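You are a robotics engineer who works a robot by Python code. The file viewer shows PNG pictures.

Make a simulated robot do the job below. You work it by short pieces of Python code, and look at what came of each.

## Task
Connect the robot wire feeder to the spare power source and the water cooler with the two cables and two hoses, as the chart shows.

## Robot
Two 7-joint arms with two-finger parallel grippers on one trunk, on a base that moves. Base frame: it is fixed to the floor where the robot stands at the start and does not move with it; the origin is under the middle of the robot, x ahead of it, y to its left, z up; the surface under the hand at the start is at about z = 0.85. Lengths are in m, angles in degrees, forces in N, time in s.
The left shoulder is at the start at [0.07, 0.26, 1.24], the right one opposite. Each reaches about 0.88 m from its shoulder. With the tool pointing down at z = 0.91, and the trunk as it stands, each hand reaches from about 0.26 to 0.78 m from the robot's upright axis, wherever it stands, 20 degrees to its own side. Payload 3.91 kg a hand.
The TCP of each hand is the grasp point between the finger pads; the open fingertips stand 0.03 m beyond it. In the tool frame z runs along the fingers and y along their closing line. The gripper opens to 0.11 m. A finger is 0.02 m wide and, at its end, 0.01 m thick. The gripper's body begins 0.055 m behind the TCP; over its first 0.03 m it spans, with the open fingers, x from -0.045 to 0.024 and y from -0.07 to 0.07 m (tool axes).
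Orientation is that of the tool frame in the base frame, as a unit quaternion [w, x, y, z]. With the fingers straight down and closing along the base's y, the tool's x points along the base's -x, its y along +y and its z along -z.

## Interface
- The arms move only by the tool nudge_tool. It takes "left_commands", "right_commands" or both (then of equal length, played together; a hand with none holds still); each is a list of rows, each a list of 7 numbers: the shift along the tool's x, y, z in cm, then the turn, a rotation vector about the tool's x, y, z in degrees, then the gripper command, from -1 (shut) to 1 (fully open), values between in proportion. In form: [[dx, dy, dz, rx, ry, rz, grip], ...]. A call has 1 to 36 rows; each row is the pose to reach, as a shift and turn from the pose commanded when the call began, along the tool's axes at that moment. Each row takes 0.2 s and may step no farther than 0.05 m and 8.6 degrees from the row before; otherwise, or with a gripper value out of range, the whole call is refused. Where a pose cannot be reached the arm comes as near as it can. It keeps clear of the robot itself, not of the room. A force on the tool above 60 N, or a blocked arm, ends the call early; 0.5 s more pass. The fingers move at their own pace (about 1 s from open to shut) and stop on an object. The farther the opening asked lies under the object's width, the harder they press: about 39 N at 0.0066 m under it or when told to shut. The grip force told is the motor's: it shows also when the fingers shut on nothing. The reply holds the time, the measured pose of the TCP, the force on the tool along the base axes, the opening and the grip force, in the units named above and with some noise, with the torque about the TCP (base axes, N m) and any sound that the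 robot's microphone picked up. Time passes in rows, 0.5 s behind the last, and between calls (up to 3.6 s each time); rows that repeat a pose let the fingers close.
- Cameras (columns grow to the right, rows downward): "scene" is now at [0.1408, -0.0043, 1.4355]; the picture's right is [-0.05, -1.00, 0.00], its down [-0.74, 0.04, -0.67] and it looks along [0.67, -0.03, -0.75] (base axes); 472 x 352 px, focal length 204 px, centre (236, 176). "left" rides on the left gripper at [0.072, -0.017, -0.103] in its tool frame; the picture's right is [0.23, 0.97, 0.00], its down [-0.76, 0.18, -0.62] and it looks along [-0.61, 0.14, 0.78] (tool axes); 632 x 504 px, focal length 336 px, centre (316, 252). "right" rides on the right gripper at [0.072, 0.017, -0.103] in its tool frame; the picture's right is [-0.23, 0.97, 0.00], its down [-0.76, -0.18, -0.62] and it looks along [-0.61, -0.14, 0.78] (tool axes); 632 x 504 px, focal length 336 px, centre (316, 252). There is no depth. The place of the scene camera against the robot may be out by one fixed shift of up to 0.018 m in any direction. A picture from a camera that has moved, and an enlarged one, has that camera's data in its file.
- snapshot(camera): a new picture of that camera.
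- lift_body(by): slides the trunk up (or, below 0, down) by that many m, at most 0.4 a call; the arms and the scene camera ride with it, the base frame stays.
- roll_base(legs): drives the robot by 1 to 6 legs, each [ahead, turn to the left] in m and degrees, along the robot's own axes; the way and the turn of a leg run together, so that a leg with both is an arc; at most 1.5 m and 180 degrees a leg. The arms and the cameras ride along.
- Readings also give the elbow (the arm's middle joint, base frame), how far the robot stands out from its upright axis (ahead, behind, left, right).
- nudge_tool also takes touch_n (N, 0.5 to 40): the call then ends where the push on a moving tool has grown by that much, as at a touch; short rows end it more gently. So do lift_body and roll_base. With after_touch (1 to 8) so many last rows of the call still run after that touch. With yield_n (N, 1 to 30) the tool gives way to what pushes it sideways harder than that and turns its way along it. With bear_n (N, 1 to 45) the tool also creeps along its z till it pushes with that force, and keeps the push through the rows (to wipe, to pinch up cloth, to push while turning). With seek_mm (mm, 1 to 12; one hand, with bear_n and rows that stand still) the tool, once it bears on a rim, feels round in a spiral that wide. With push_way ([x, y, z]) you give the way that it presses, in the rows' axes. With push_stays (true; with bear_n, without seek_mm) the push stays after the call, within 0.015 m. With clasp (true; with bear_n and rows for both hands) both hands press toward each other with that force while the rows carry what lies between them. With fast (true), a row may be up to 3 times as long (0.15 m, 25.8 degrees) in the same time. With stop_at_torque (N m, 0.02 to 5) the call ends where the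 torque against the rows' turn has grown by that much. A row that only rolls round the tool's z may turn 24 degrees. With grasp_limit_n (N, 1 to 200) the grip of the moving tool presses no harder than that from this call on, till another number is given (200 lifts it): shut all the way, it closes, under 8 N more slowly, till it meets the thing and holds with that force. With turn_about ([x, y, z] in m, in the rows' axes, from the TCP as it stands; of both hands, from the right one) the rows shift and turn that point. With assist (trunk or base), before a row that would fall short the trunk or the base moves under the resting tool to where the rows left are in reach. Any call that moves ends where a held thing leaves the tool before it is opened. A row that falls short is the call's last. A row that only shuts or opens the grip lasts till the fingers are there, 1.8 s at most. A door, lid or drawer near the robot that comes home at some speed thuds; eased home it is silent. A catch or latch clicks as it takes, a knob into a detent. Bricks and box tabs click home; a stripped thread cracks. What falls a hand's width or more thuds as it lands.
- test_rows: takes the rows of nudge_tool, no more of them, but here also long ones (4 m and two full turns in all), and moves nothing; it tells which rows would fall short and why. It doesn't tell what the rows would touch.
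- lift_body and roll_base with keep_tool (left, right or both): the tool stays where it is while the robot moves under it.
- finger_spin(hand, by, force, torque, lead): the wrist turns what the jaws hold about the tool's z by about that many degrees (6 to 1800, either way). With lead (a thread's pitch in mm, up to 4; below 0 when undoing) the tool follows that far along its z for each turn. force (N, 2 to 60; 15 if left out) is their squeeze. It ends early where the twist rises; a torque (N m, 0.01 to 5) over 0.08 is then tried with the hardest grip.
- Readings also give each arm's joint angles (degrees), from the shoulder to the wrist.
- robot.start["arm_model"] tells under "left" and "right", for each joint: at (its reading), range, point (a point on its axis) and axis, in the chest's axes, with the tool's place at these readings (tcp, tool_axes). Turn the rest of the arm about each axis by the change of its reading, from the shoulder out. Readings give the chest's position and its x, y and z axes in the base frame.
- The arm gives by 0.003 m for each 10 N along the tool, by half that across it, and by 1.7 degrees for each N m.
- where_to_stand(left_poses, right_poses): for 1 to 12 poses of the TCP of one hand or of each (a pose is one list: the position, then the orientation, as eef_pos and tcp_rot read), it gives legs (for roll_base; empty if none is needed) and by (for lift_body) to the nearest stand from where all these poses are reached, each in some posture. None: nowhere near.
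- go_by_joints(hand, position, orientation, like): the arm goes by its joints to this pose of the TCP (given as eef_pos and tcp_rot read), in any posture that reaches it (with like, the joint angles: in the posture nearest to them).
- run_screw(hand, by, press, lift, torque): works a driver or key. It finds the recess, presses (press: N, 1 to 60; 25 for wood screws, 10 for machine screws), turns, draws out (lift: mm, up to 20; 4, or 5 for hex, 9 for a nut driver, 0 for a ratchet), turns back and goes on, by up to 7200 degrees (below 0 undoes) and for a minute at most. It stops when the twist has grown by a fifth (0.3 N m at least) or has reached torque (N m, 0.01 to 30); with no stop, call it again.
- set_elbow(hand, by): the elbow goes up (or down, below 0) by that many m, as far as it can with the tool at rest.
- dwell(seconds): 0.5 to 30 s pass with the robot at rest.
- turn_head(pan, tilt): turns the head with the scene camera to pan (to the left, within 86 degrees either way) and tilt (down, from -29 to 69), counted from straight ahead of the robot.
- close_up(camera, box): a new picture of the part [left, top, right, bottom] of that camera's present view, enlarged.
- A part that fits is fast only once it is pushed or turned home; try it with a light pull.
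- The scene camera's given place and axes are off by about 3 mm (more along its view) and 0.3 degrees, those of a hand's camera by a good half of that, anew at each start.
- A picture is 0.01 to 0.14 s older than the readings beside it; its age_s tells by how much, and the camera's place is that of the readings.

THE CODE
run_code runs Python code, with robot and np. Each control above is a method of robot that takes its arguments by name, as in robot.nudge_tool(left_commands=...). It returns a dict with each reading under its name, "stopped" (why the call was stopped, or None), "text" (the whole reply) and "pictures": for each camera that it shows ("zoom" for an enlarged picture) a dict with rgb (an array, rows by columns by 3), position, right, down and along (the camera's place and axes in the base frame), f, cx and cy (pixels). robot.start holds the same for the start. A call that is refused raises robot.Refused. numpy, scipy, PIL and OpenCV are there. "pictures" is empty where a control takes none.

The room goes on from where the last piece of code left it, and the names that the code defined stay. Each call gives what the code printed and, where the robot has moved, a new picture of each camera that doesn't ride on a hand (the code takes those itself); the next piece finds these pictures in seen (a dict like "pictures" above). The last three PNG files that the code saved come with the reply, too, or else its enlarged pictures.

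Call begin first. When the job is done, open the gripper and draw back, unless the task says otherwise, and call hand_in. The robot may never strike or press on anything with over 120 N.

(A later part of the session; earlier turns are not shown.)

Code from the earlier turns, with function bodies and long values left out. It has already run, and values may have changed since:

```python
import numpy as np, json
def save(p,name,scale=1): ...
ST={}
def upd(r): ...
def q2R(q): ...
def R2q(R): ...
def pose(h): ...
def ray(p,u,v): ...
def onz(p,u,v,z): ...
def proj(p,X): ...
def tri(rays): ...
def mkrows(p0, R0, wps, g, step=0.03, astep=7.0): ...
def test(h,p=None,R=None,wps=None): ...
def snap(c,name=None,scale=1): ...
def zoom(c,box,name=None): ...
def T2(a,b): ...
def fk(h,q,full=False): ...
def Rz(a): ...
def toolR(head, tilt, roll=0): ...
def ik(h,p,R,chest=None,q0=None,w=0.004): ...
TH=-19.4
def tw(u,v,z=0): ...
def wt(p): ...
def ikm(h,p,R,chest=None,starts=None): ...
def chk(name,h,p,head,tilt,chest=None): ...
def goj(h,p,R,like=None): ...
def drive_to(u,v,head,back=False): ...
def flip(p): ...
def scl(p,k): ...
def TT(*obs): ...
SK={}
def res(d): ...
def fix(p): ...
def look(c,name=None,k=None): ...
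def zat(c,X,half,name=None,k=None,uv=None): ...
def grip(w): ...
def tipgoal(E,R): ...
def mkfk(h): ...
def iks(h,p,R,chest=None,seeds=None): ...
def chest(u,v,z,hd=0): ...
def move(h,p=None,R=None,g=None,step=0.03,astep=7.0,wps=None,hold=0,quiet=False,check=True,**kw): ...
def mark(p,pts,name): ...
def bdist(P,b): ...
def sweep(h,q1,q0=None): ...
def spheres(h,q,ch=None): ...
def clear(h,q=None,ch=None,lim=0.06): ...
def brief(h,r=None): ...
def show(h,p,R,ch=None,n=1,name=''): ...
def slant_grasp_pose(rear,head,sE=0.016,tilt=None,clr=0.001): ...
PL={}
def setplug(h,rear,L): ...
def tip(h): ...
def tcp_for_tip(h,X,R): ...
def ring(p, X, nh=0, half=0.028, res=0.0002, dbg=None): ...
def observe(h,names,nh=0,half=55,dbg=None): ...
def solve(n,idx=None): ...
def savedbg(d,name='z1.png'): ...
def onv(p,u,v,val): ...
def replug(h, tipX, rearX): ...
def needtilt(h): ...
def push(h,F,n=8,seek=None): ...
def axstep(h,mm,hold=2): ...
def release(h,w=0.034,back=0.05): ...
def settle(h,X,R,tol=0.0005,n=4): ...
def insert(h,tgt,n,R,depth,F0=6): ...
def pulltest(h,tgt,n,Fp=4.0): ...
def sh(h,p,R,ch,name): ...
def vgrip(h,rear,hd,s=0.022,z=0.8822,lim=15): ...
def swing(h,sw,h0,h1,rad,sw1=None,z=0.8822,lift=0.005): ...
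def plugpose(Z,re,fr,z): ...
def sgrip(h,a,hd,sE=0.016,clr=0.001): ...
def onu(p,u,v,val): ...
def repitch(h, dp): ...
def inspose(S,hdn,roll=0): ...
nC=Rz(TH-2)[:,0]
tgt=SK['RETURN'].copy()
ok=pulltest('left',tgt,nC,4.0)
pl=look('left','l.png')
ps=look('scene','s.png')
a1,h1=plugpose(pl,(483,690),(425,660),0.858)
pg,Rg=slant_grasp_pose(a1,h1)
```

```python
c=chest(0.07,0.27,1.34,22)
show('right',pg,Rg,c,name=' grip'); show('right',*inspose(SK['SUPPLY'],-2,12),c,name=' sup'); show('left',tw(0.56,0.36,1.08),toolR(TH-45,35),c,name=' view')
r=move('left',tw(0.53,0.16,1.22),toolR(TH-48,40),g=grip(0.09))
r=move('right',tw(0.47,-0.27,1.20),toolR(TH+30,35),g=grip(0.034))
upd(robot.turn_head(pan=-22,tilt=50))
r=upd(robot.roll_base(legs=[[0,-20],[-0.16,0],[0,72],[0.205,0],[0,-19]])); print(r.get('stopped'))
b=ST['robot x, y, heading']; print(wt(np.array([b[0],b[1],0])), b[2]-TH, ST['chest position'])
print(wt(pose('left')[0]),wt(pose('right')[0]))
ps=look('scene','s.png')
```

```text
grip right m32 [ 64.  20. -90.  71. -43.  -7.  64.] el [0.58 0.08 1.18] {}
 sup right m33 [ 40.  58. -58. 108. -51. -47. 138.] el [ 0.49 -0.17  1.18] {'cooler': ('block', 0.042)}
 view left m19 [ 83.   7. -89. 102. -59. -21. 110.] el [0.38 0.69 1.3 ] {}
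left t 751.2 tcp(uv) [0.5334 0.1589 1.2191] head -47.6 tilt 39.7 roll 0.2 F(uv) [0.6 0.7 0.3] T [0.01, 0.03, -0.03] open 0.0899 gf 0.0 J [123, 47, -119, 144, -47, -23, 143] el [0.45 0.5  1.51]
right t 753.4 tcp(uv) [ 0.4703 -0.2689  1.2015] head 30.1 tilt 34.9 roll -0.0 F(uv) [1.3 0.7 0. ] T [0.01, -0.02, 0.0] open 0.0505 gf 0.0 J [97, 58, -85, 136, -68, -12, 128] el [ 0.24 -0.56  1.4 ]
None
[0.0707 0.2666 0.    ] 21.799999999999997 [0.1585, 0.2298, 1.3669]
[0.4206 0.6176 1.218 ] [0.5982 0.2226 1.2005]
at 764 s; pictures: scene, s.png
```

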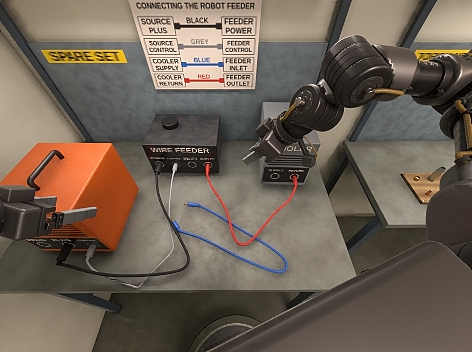

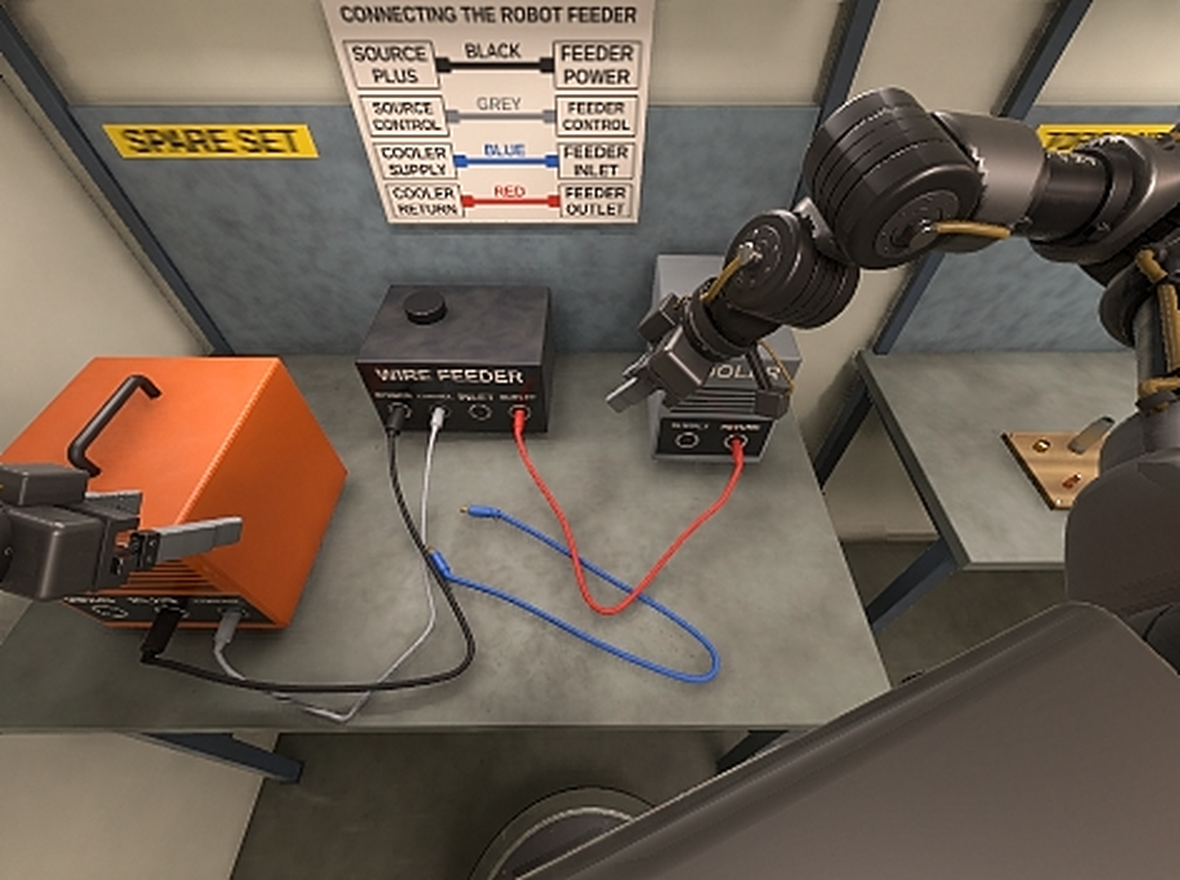

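```python
r=move('right',wps=[(tw(0.63,0.36,1.05),toolR(TH+75,32)),(pg+[0,0,0.05],Rg)],g=grip(0.034))
z=zat('right',a1+Rz(TH+h1)[:,0]*0.012,70,'z1.png'); pr=look('right','r.png')
```

```text
right t 766.7 tcp(uv) [0.6532 0.432  0.9326] head 88.6 tilt 31.9 roll 0.0 F(uv) [-0.9 -0.2  0.2] T [0.01, -0.01, -0.03] open 0.0335 gf 0.0 J [69, 21, -96, 76, -41, -6, 71] el [0.59 0.08 1.23]
at 767 s; pictures: scene, z1.png, r.png
```

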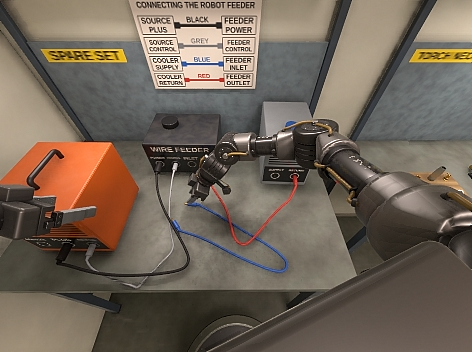

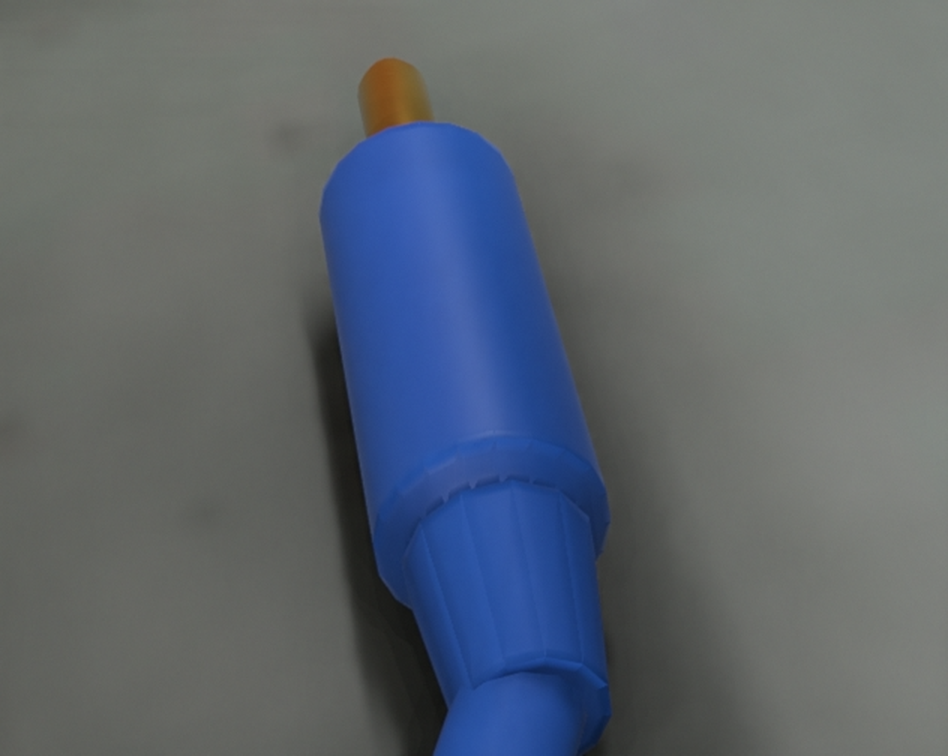

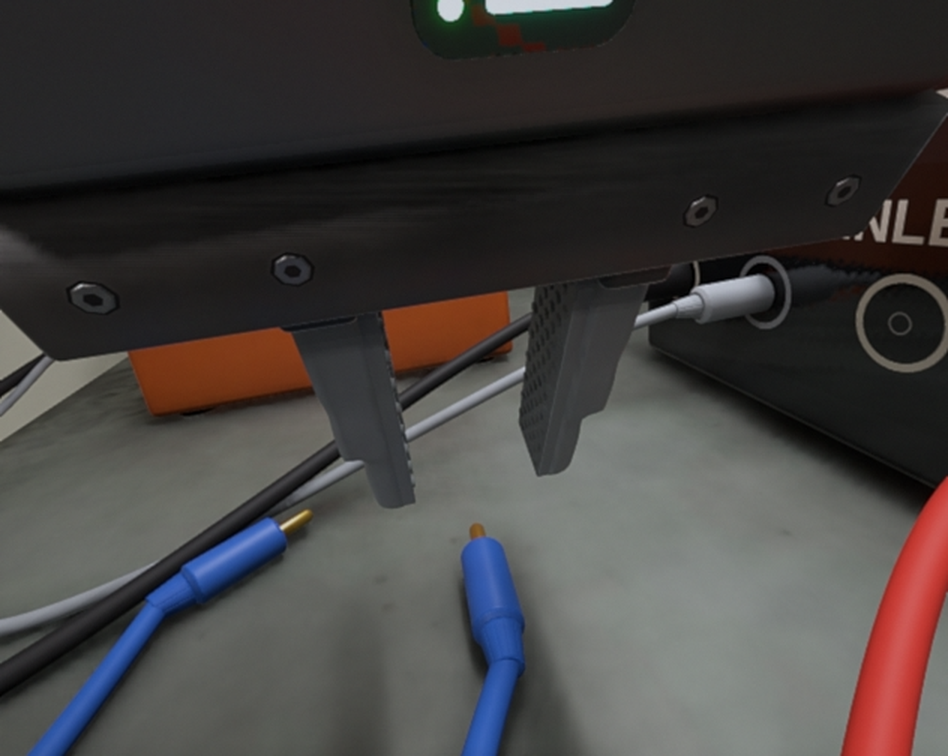

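```python
a1,h1=plugpose(z,(491,530),(417,203),0.858)
pg,Rg=slant_grasp_pose(a1,h1)
r=move('right',pg+[0,0,0.03],Rg,step=0.01,quiet=True)
zg=sgrip('right',a1,h1)
```

```text
rear [0.6527 0.4312 0.858 ] len 0.0333 head 84.9
right t 769.9 tcp(uv) [0.6522 0.4305 0.8834] head 84.4 tilt 31.8 roll -0.0 F(uv) [-0.2  0.2  0. ] T [0.0, 0.03, 0.03] open 0.0335 gf 0.0 J [64, 19, -97, 70, -36, -8, 69] el [0.58 0.09 1.2 ]
right t 770.7 tcp(uv) [0.6511 0.4326 0.882 ] head 85.0 tilt 31.8 roll 0.1 F(uv) [-0.2 -0.2  0.2] T [0.01, -0.02, -0.01] open 0.0335 gf 0.1 J [64, 19, -97, 70, -36, -7, 69] el [0.57 0.09 1.2 ]
right t 771.6 tcp(uv) [0.6511 0.432  0.8797] head 85.1 tilt 32.3 roll -0.0 F(uv) [-0.1 -1.1  0.1] T [-0.03, -0.02, 0.03] open 0.0144 gf 38.8 J [64, 19, -97, 70, -35, -7, 68] el [0.57 0.09 1.2 ]
  > right_mean force: [0.31, 0.0, 0.12]
  clear {'table': ('cam', 0.059)}
at 772 s; pictures: scene, z1.png
```

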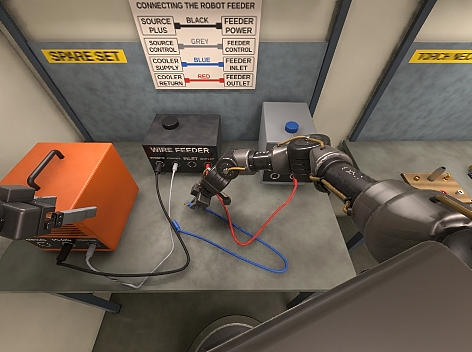

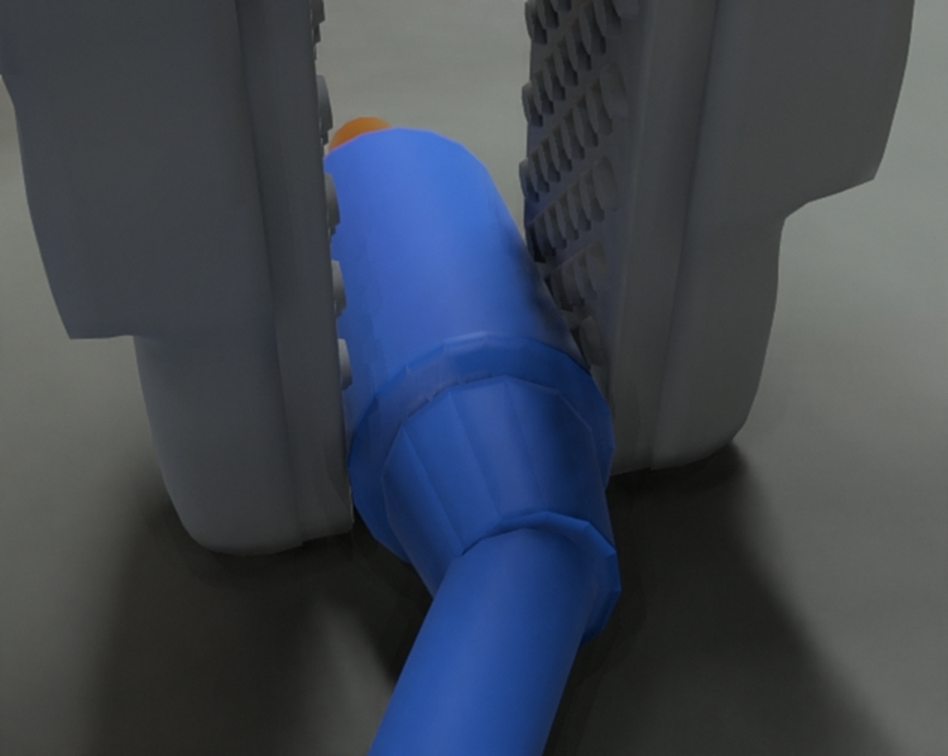

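```python
rear=onz(zg,480,448,0.858); print(wt(rear))
setplug('right',rear,0.050); print(PL['right'],needtilt('right'))
p,R=pose('right')
wps=[(tw(0.64,0.43,0.90),R),(tw(0.57,0.42,0.91),toolR(TH+95,32)),(tw(0.51,0.41,0.915),toolR(TH+100,32))]
r=move('right',wps=wps,step=0.01,astep=5)
ps=look('scene','s.png')
```

```text
[0.6515 0.4347 0.858 ]
{'rear': array([0.0093, 0.    , 0.0198]), 'ax': array([-0.8449,  0.    ,  0.5349]), 'tip': array([-0.033 ,  0.    ,  0.0465])} 32.33617285937778
right t 775.7 tcp(uv) [0.51   0.4089 0.9165] head 100.1 tilt 31.9 roll 0.2 F(uv) [ 0.5  0.7 -0.5] T [0.03, -0.01, 0.0] open 0.0144 gf 38.6 J [64, 25, -99, 100, -40, -19, 71] el [0.58 0.05 1.21]
at 776 s; pictures: scene, s.png
```

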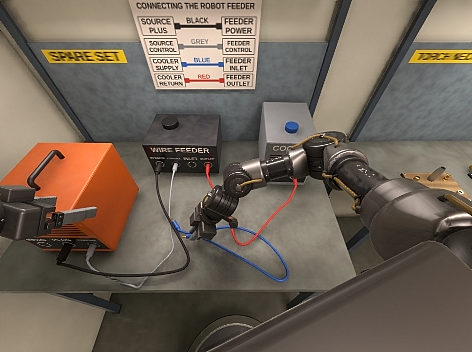

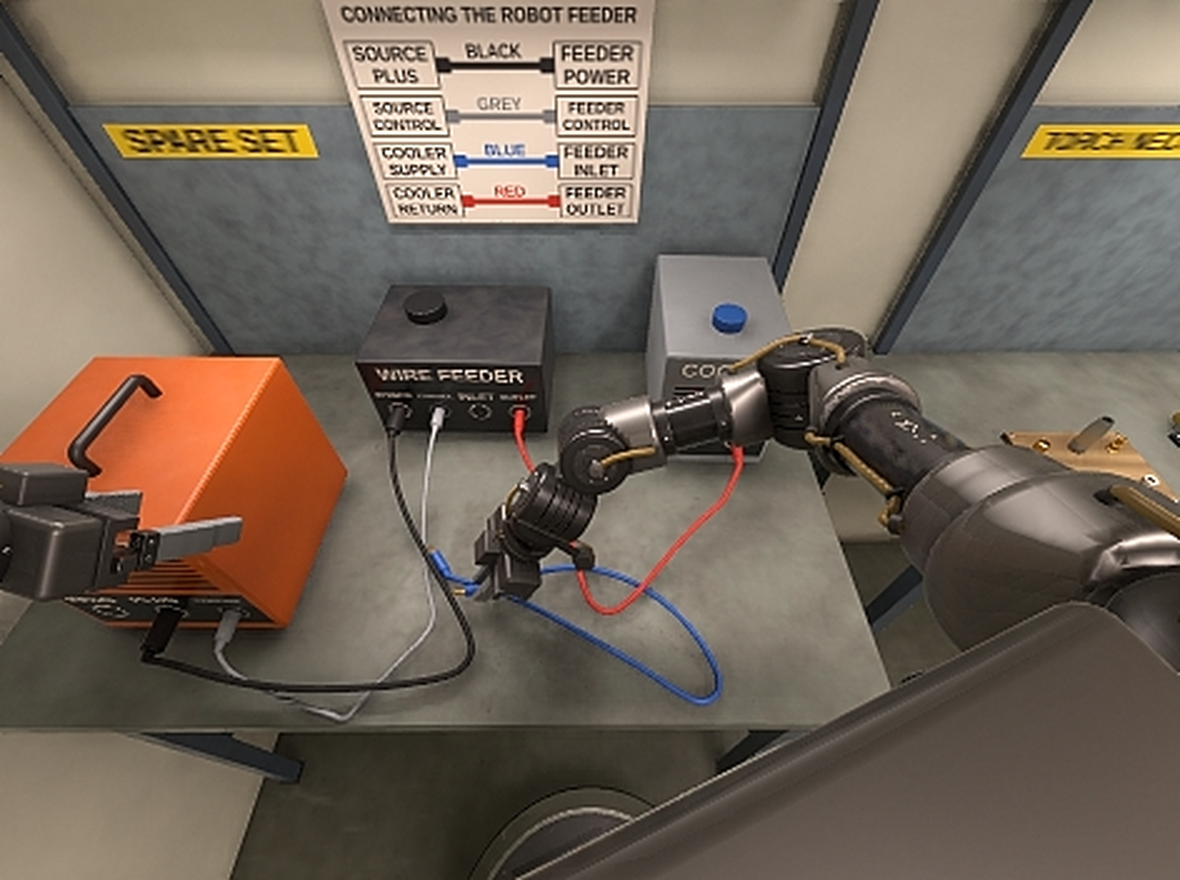

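```python
z=zat('scene',tw(0.50,0.27,0.86),60,'z1.png'); pr=look('right','r.png')
r=move('left',tw(0.40,0.60,1.15),toolR(TH-50,25),g=grip(0.10))
pl=look('left','l.png')
```

```text
left t 777.3 tcp(uv) [0.4019 0.5998 1.1499] head -50.0 tilt 25.2 roll 0.3 F(uv) [-0.3  0.1 -0.5] T [-0.02, -0.02, 0.01] open 0.0998 gf 0.0 J [114, 45, -120, 134, -45, -2, 103] el [0.2  0.86 1.47]
at 777 s; pictures: scene, z1.png, r.png, l.png
```

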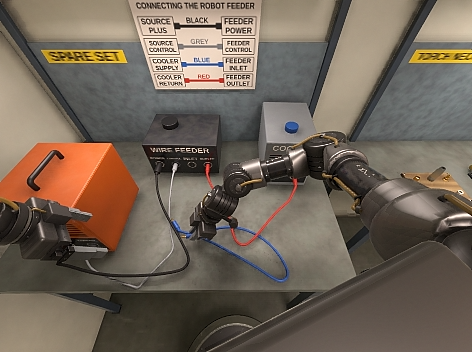

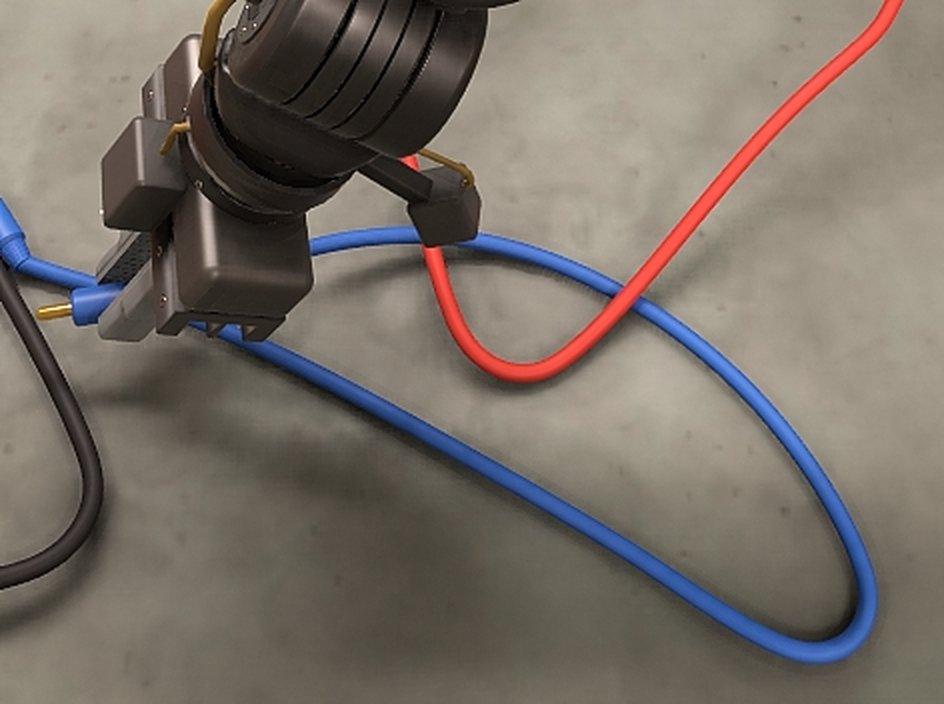

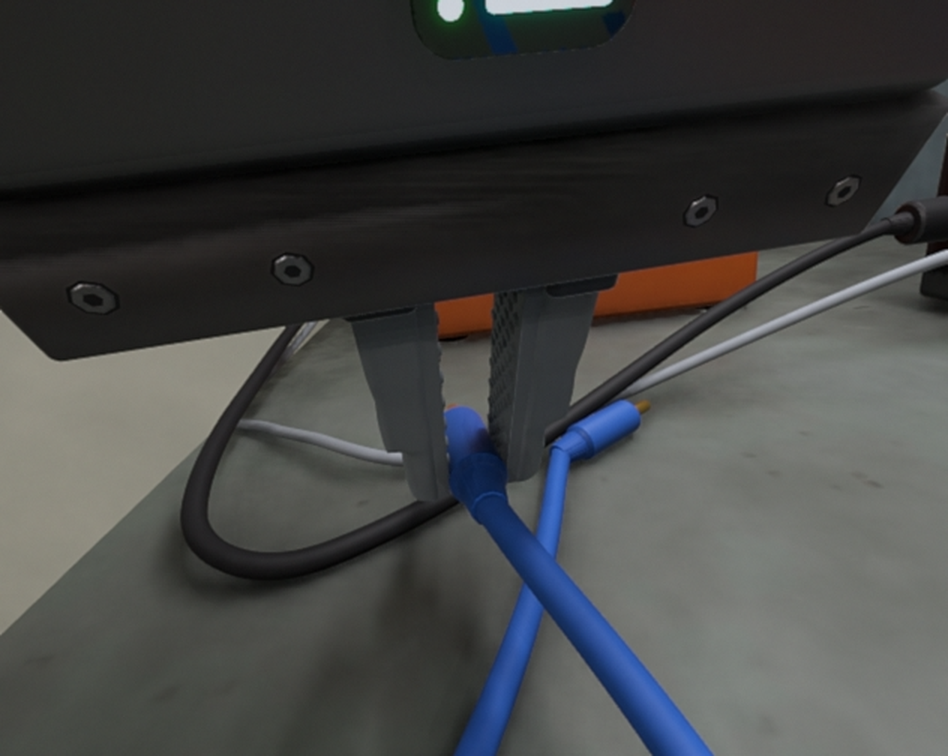

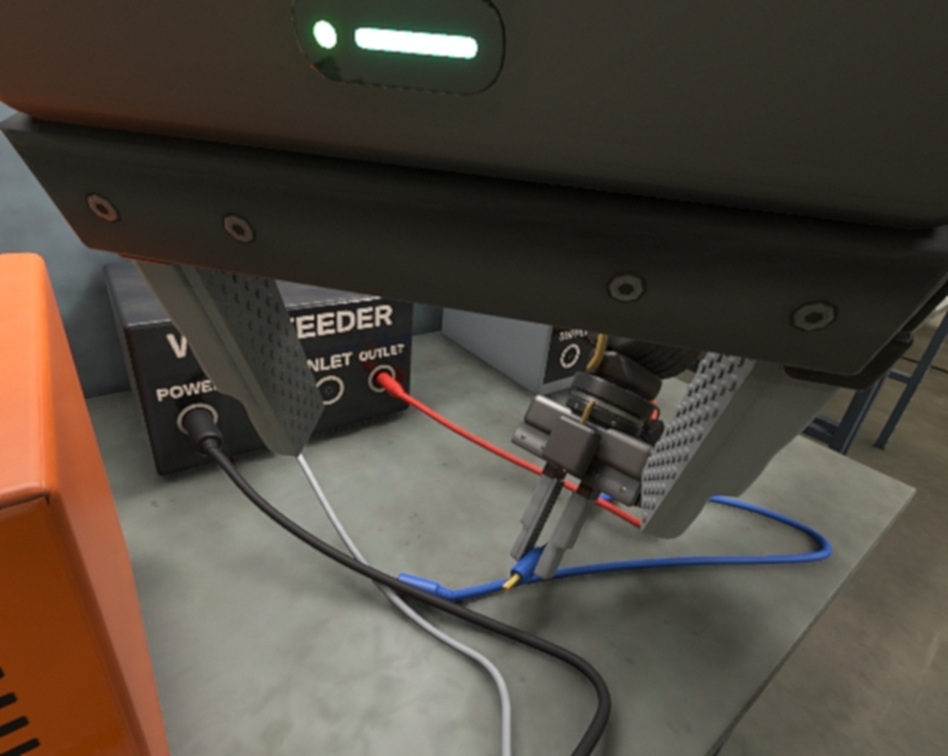

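```python
wps=[(tw(0.50,0.45,0.93),toolR(TH+95,32)),(tw(0.47,0.51,0.94),toolR(TH+85,32))]
r=move('right',wps=wps,step=0.01,astep=5)
ps=look('scene','s.png'); z=zat('scene',tw(0.48,0.30,0.86),70,'z1.png')
```

```text
right t 780.2 tcp(uv) [0.469  0.5104 0.9389] head 85.3 tilt 31.7 roll -0.2 F(uv) [-0.6 -0.1  0.4] T [-0.02, -0.04, -0.02] open 0.0144 gf 39.4 J [64, 9, -97, 95, -46, -34, 94] el [0.56 0.15 1.2 ]
at 780 s; pictures: scene, s.png, z1.png
```

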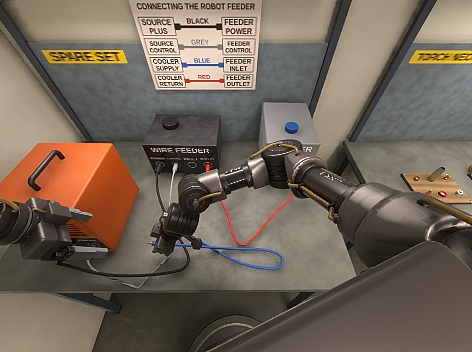

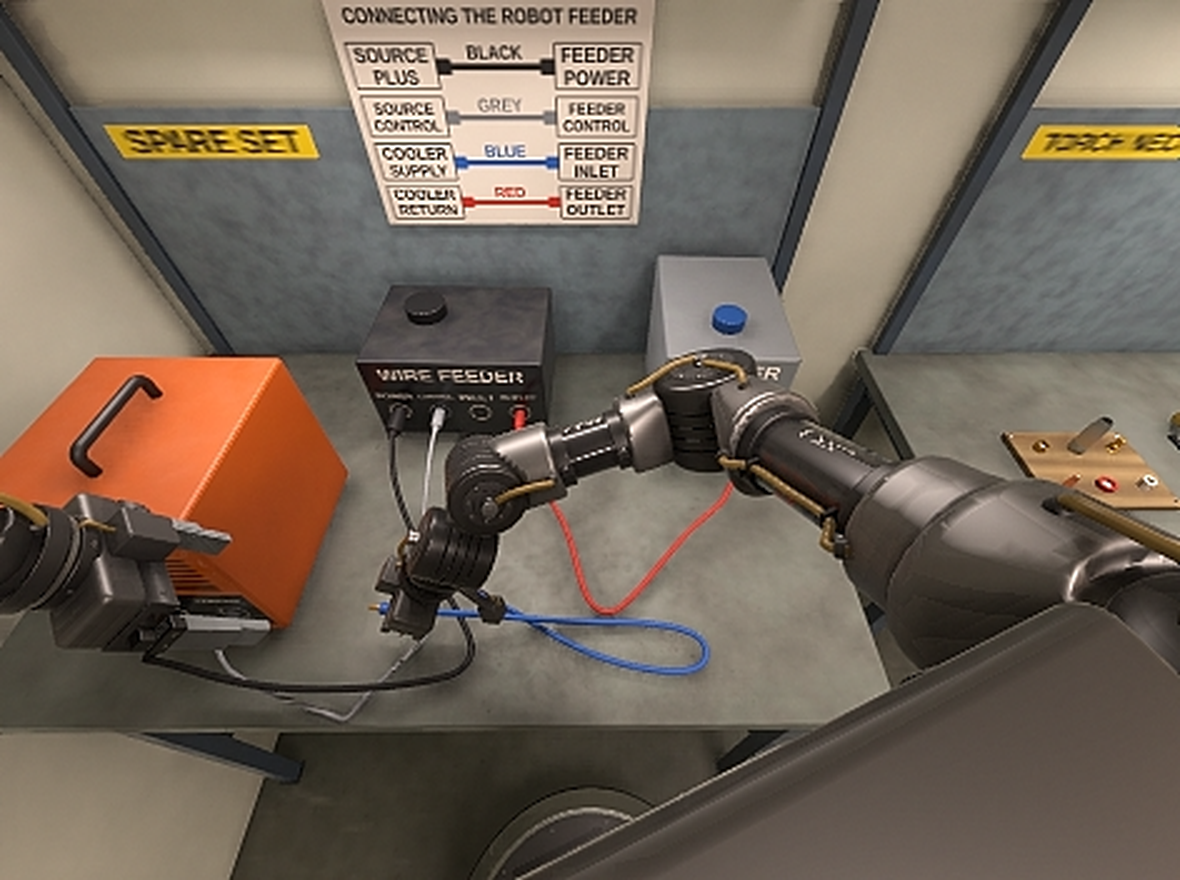

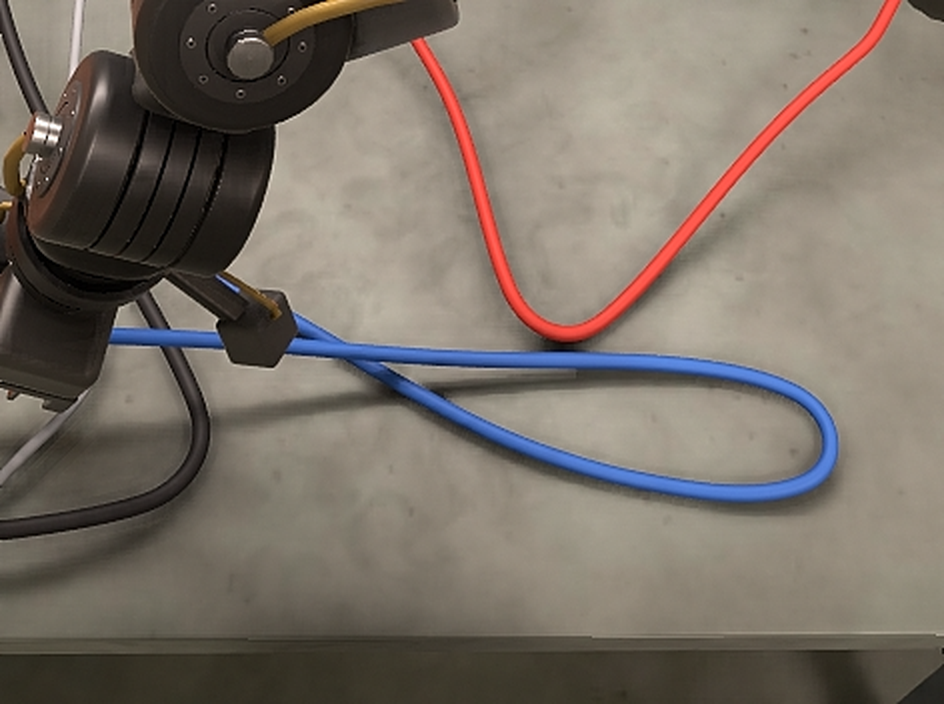

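```python
wps=[(tw(0.47,0.50,0.99),toolR(TH+83,32)),(tw(0.53,0.47,1.03),toolR(TH+72,32)),(tw(0.64,0.40,1.03),toolR(TH+50,32)),(tw(0.69,0.31,1.02),toolR(TH+33,32))]
r=move('right',wps=wps,step=0.012,astep=5)
ps=look('scene','s.png'); pl=look('left','l.png')
```

```text
right t 787.0 tcp(uv) [0.6893 0.3073 1.0184] head 32.6 tilt 31.8 roll -0.1 F(uv) [ 0.2 -0.2 -0.4] T [0.0, -0.02, -0.01] open 0.0144 gf 38.6 J [73, 35, -88, 104, -64, -40, 136] el [ 0.6  -0.01  1.27]
at 787 s; pictures: scene, s.png, l.png
```

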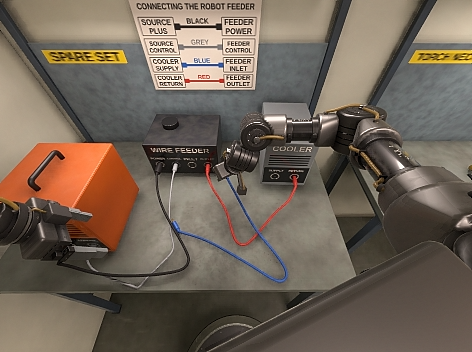

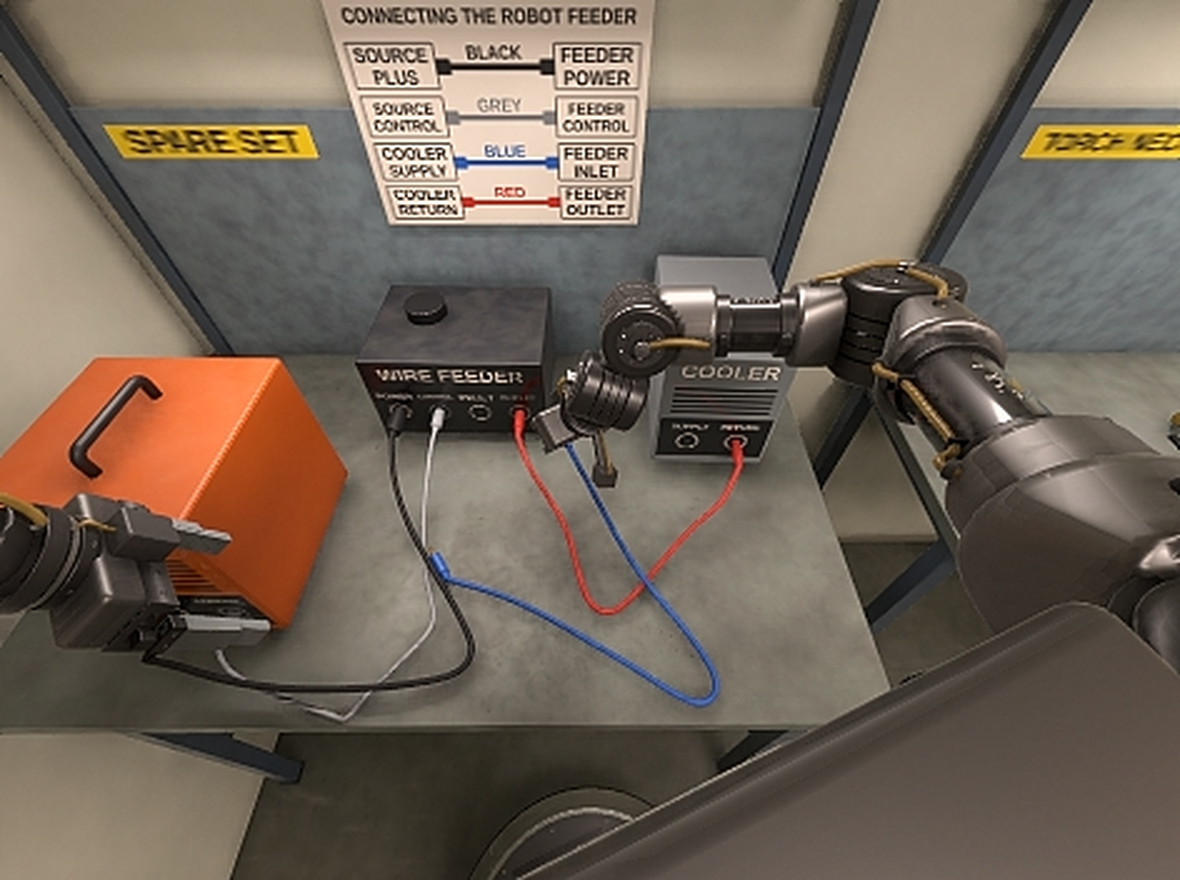

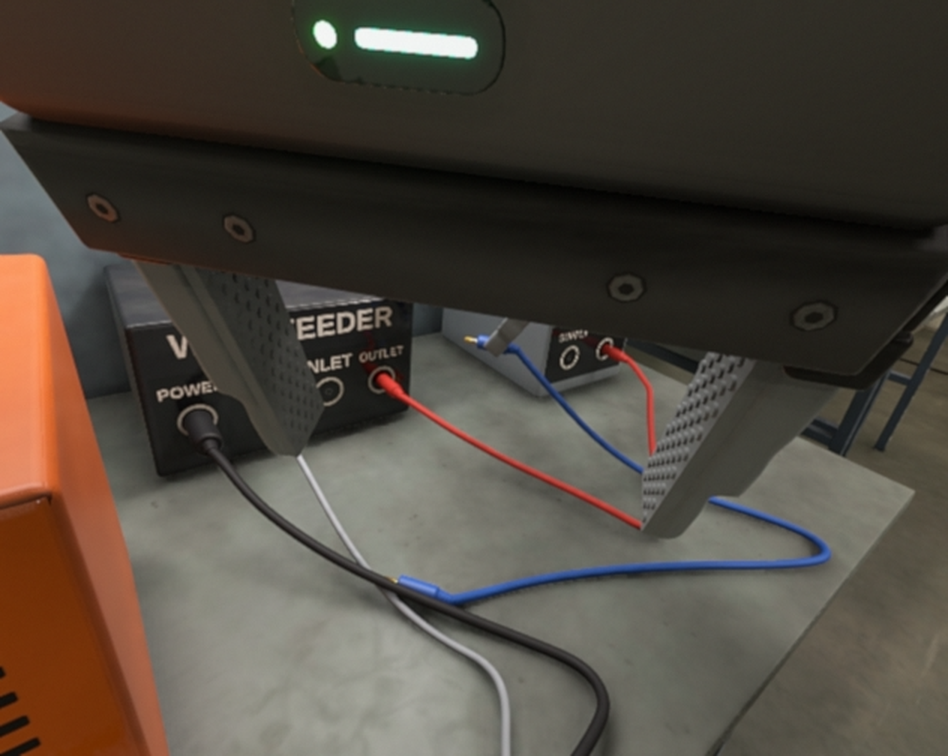

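```python
tgt=SK['SUPPLY'].copy()+tw(0.0003,-0.0005,0); tgt[2]=0.9155
Ri=toolR(TH-2,needtilt('right'),14)
wps=[(tw(0.685,0.22,0.99),toolR(TH+18,32,6)),(tw(0.675,0.15,0.96),toolR(TH+5,32,12)),(tcp_for_tip('right',tgt-nC*0.025,Ri),Ri)]
r=move('right',wps=wps,step=0.012,astep=5)
ps=look('scene','s.png')
for pp,hh,tt in [((0.58,0.36,1.05),-50,35),((0.56,0.40,1.05),-55,38),((0.60,0.38,1.05),-45,38)]:
    show('left',tw(*pp),toolR(TH+hh,tt),name=str(pp))
```

```text
right t 791.5 tcp(uv) [0.6794 0.1082 0.9364] head -1.9 tilt 33.5 roll 14.4 F(uv) [ 0.5 -0.2 -0.6] T [0.03, -0.03, -0.02] open 0.0144 gf 39.8 J [52, 62, -86, 112, -31, -48, 139] el [ 0.5  -0.18  1.24]
(0.58, 0.36, 1.05) left m19 [ 77.   7. -90.  93. -53. -19.  94.] el [0.38 0.69 1.28] {}
(0.56, 0.4, 1.05) left m28 [ 75.  16. -89.  99. -49. -16.  86.] el [0.35 0.74 1.27] {}
(0.6, 0.38, 1.05) left m22 [ 75.  10. -89.  92. -50. -21.  93.] el [0.37 0.7  1.27] {}
at 792 s; pictures: scene, s.png
```

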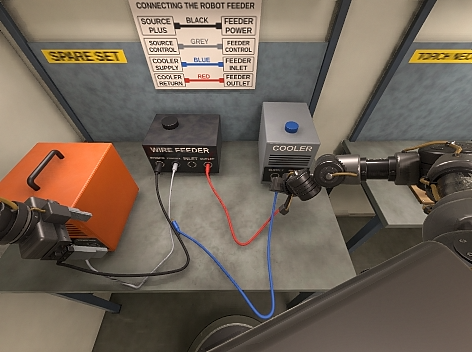

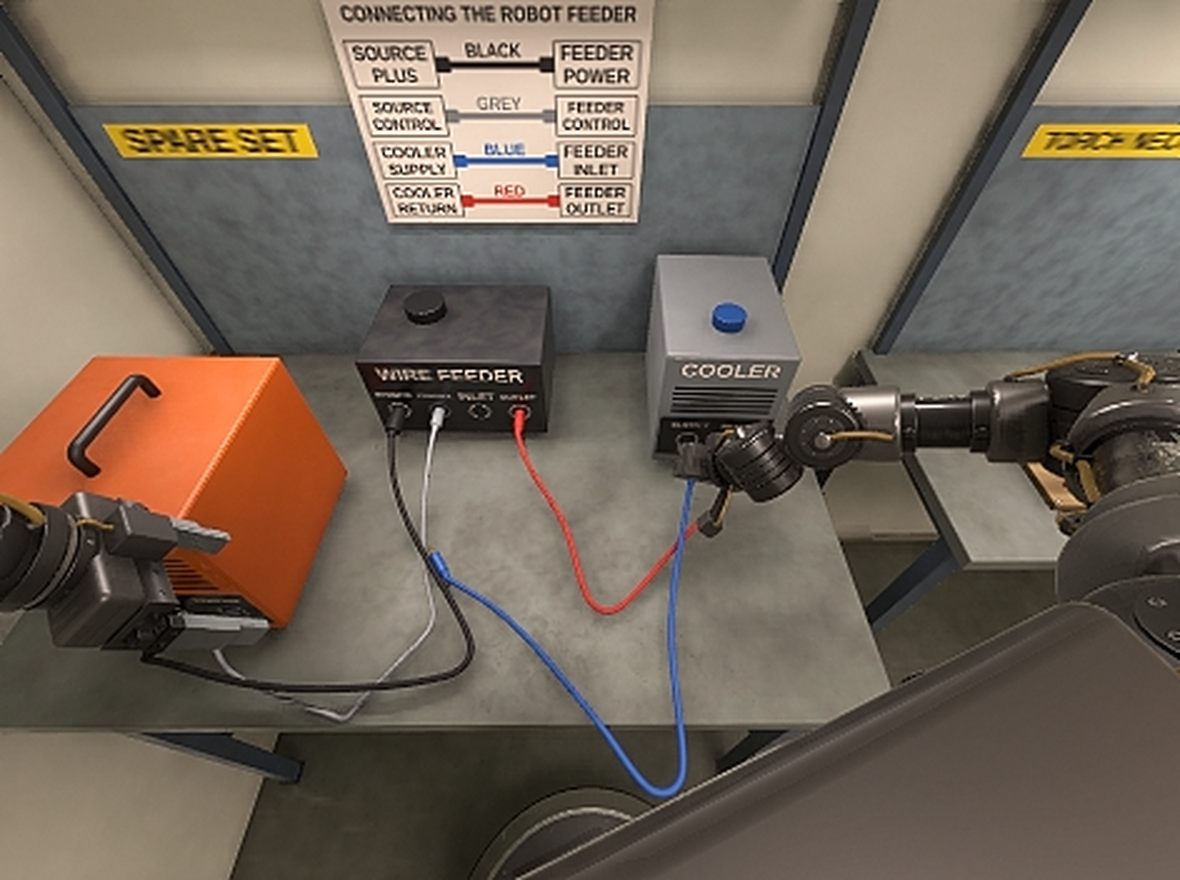

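```python
r=move('left',wps=[(tw(0.48,0.50,1.13),toolR(TH-52,32)),(tw(0.61,0.37,1.03),toolR(TH-56,38))])
r=move('right',tcp_for_tip('right',tgt-nC*0.012,Ri),Ri,step=0.005,touch_n=4)
z=zat('left',tgt-nC*0.025,45,'z1.png')
print(proj(z,tip('right')), proj(z,tgt), proj(z,tip('right')-pose('right')[1]@PL['right']['ax']*0.05))
```

```text
left t 794.6 tcp(uv) [0.6082 0.3697 1.0301] head -56.0 tilt 37.9 roll -0.2 F(uv) [ 0.5 -0.9 -0.2] T [0.0, -0.01, 0.0] open 0.0998 gf 0.1 J [87, 5, -114, 86, -28, -4, 92] el [0.39 0.68 1.34]
right t 795.6 tcp(uv) [0.6914 0.1074 0.9365] head -2.0 tilt 32.7 roll 13.9 F(uv) [-0.9 -0.3 -1. ] T [0.02, 0.01, 0.02] open 0.0144 gf 39.0 J [53, 61, -86, 109, -32, -46, 139] el [ 0.51 -0.18  1.25]
[383.9905 342.9025] [306.7517 301.0044] [737.5871 503.9325]
at 796 s; pictures: scene, z1.png
```

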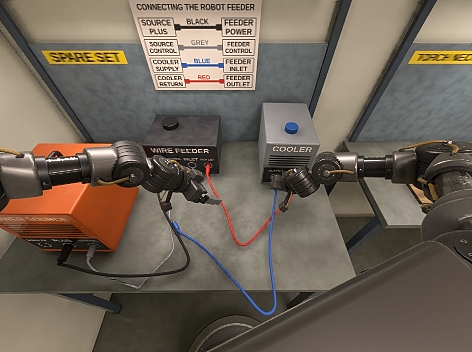

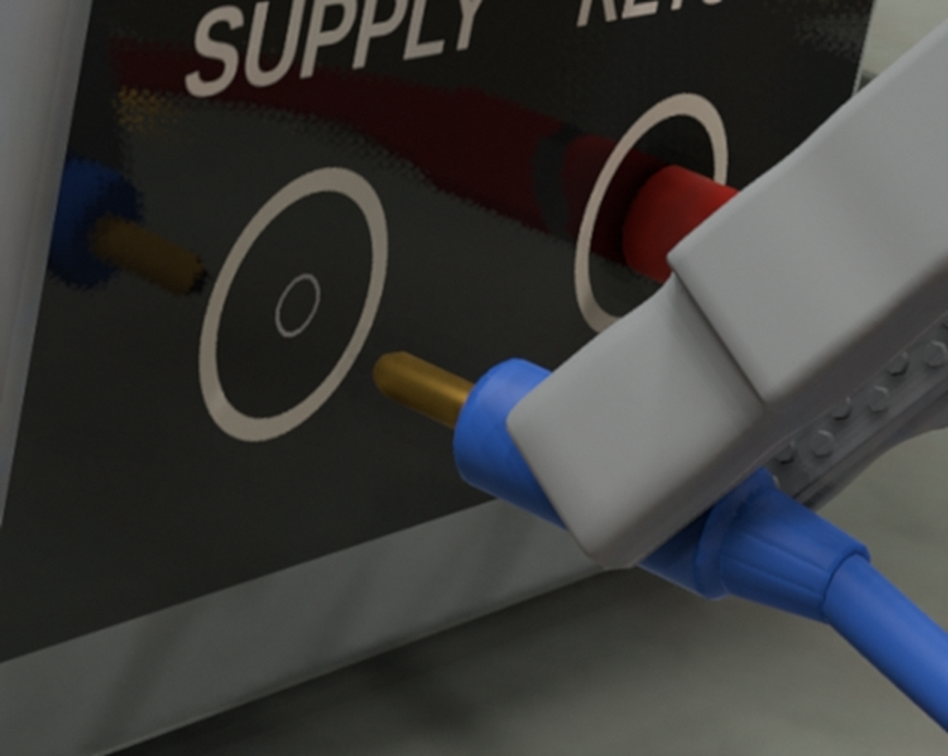

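```python
e=tip('right')-tgt; print(np.round(wt(e)*1000,1))
t2=tgt+e-nC*(e@nC)+np.array([0,0,0.0023])+tw(0,-0.001,0)
settle('right',t2-nC*0.005,Ri)
z=zat('left',tgt-nC*0.008,20,'z1.png'); zl=zat('right',tgt,50,'z2.png')
print(np.round(wt(t2-tgt)*1000,1),proj(zl,tip('right')), proj(zl,t2))
```

```text
[-12.7   1.1  -0.4]
settled 3 [ 0.1 -0.3  0.1]
[ 0.  -0.3  1.9] [483.4866 373.5609] [466.5093 346.3278]
at 799 s; pictures: scene, z1.png, z2.png
```

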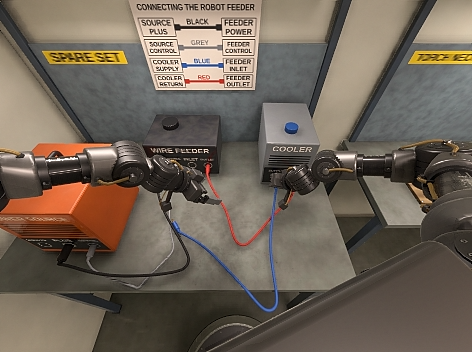

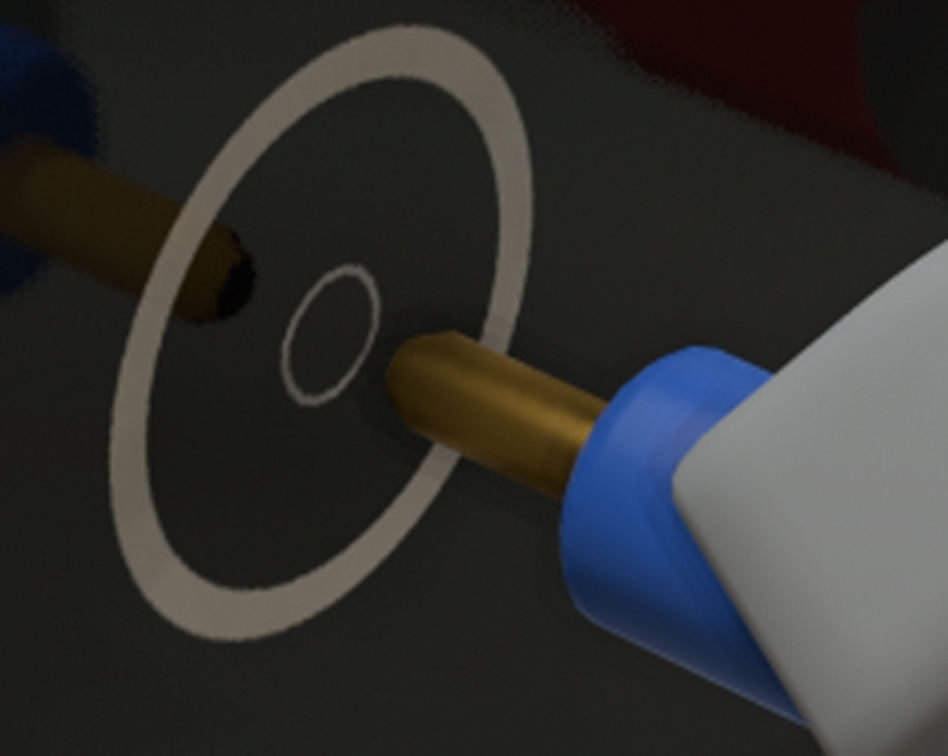

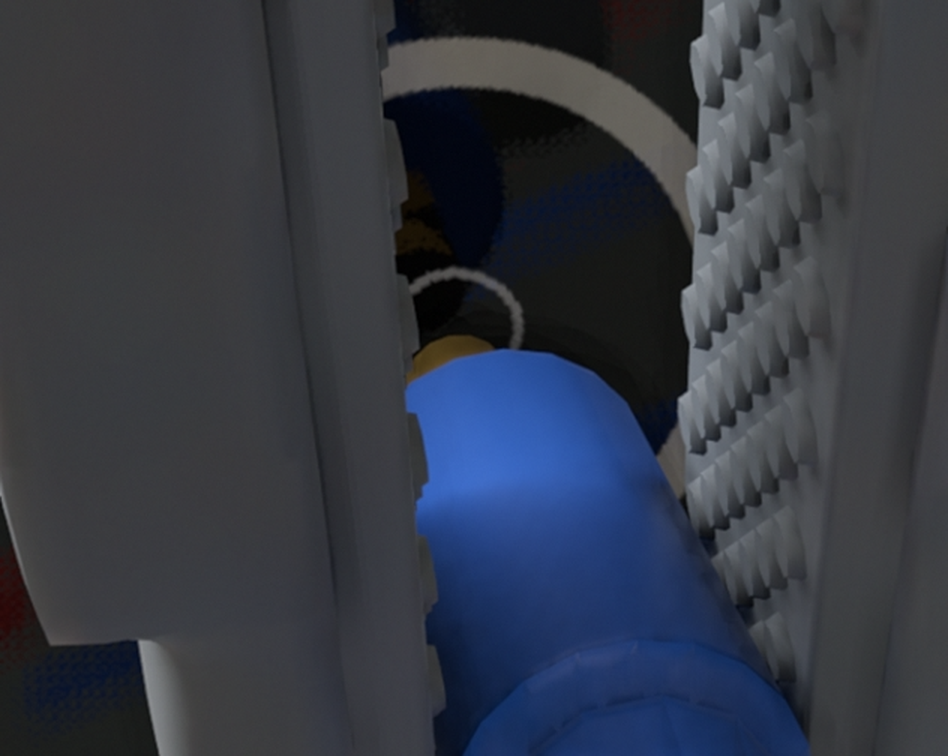

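```python
tgt=t2+tw(0,-0.0014,-0.0003)
settle('right',tgt-nC*0.004,Ri,n=2)
r=insert('right',tgt,nC,Ri,0.016)
z=zat('left',tgt-nC*0.008,20,'z1.png')
```

```text
settled 1 [ 1.6 -1.8 -0.4]
right t 803.6 tcp(uv) [0.7047 0.1036 0.9385] head -1.9 tilt 32.7 roll 13.9 F(uv) [-2.3  0.   0.1] T [0.01, 0.05, 0.0] open 0.0144 gf 39.1 J [53, 61, -85, 106, -33, -43, 137] el [ 0.51 -0.18  1.25]
  STOPPED: stopped in row 11 (right hand): the force on the tool changed by as much as was asked; the commanded pose now lies on the row's line, as far along as the tool got
  clear {'cooler': ('block', 0.045)}
tip-tgt [ 0.6 -1.   0. ]
at 804 s; pictures: scene, z1.png
```

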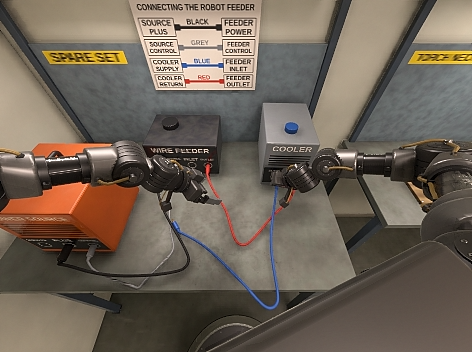

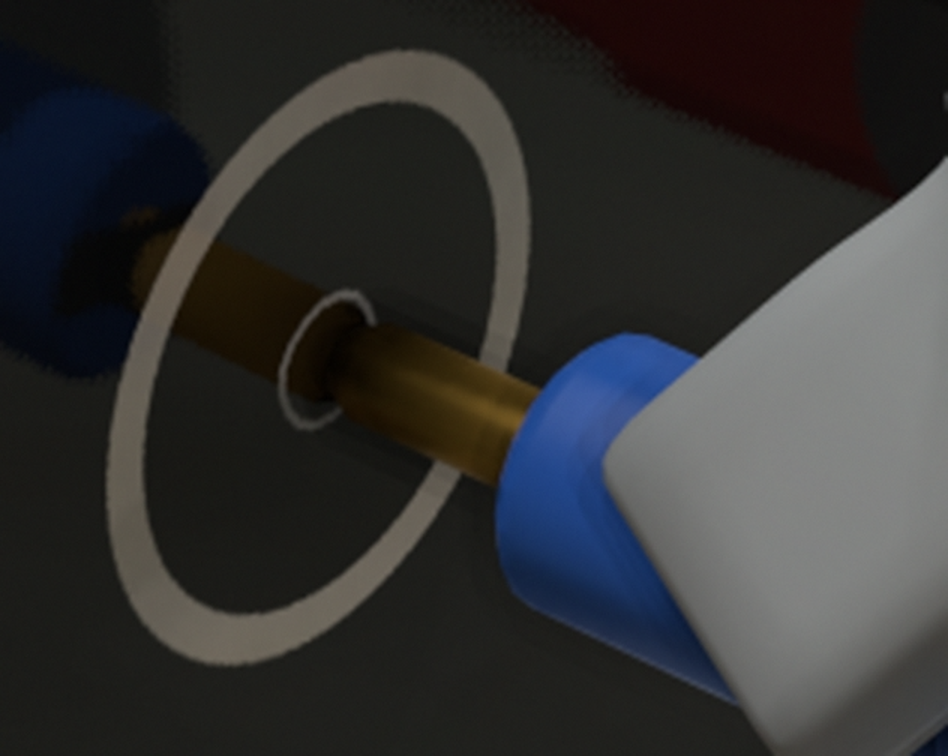

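```python
t0=tip('right'); tgt=t0+tw(-0.0005,0.0016,-0.0004)
settle('right',tgt-nC*0.002,Ri,n=4)
z0=zat('left',tgt-nC*0.008,20,'z2.png')
r=insert('right',tgt,nC,Ri,0.016)
z=zat('left',tgt-nC*0.008,20,'z1.png')
```

```text
settled 3 [-0.1 -0.2 -0.4]
right t 810.3 tcp(uv) [0.7135 0.1063 0.937 ] head -2.4 tilt 32.8 roll 13.9 F(uv) [ 1.5  1.2 -1.7] T [0.02, -0.04, 0.01] open 0.0144 gf 38.8 J [53, 60, -84, 105, -34, -43, 138] el [ 0.51 -0.18  1.24]
  STOPPED: stopped in row 15 (right hand): the force on the tool changed by as much as was asked; the commanded pose now lies on the row's line, as far along as the tool got
  clear {'cooler': ('block', 0.038)}
tip-tgt [ 9.4  0.6 -1. ]
at 810 s; pictures: scene, z2.png, z1.png
```

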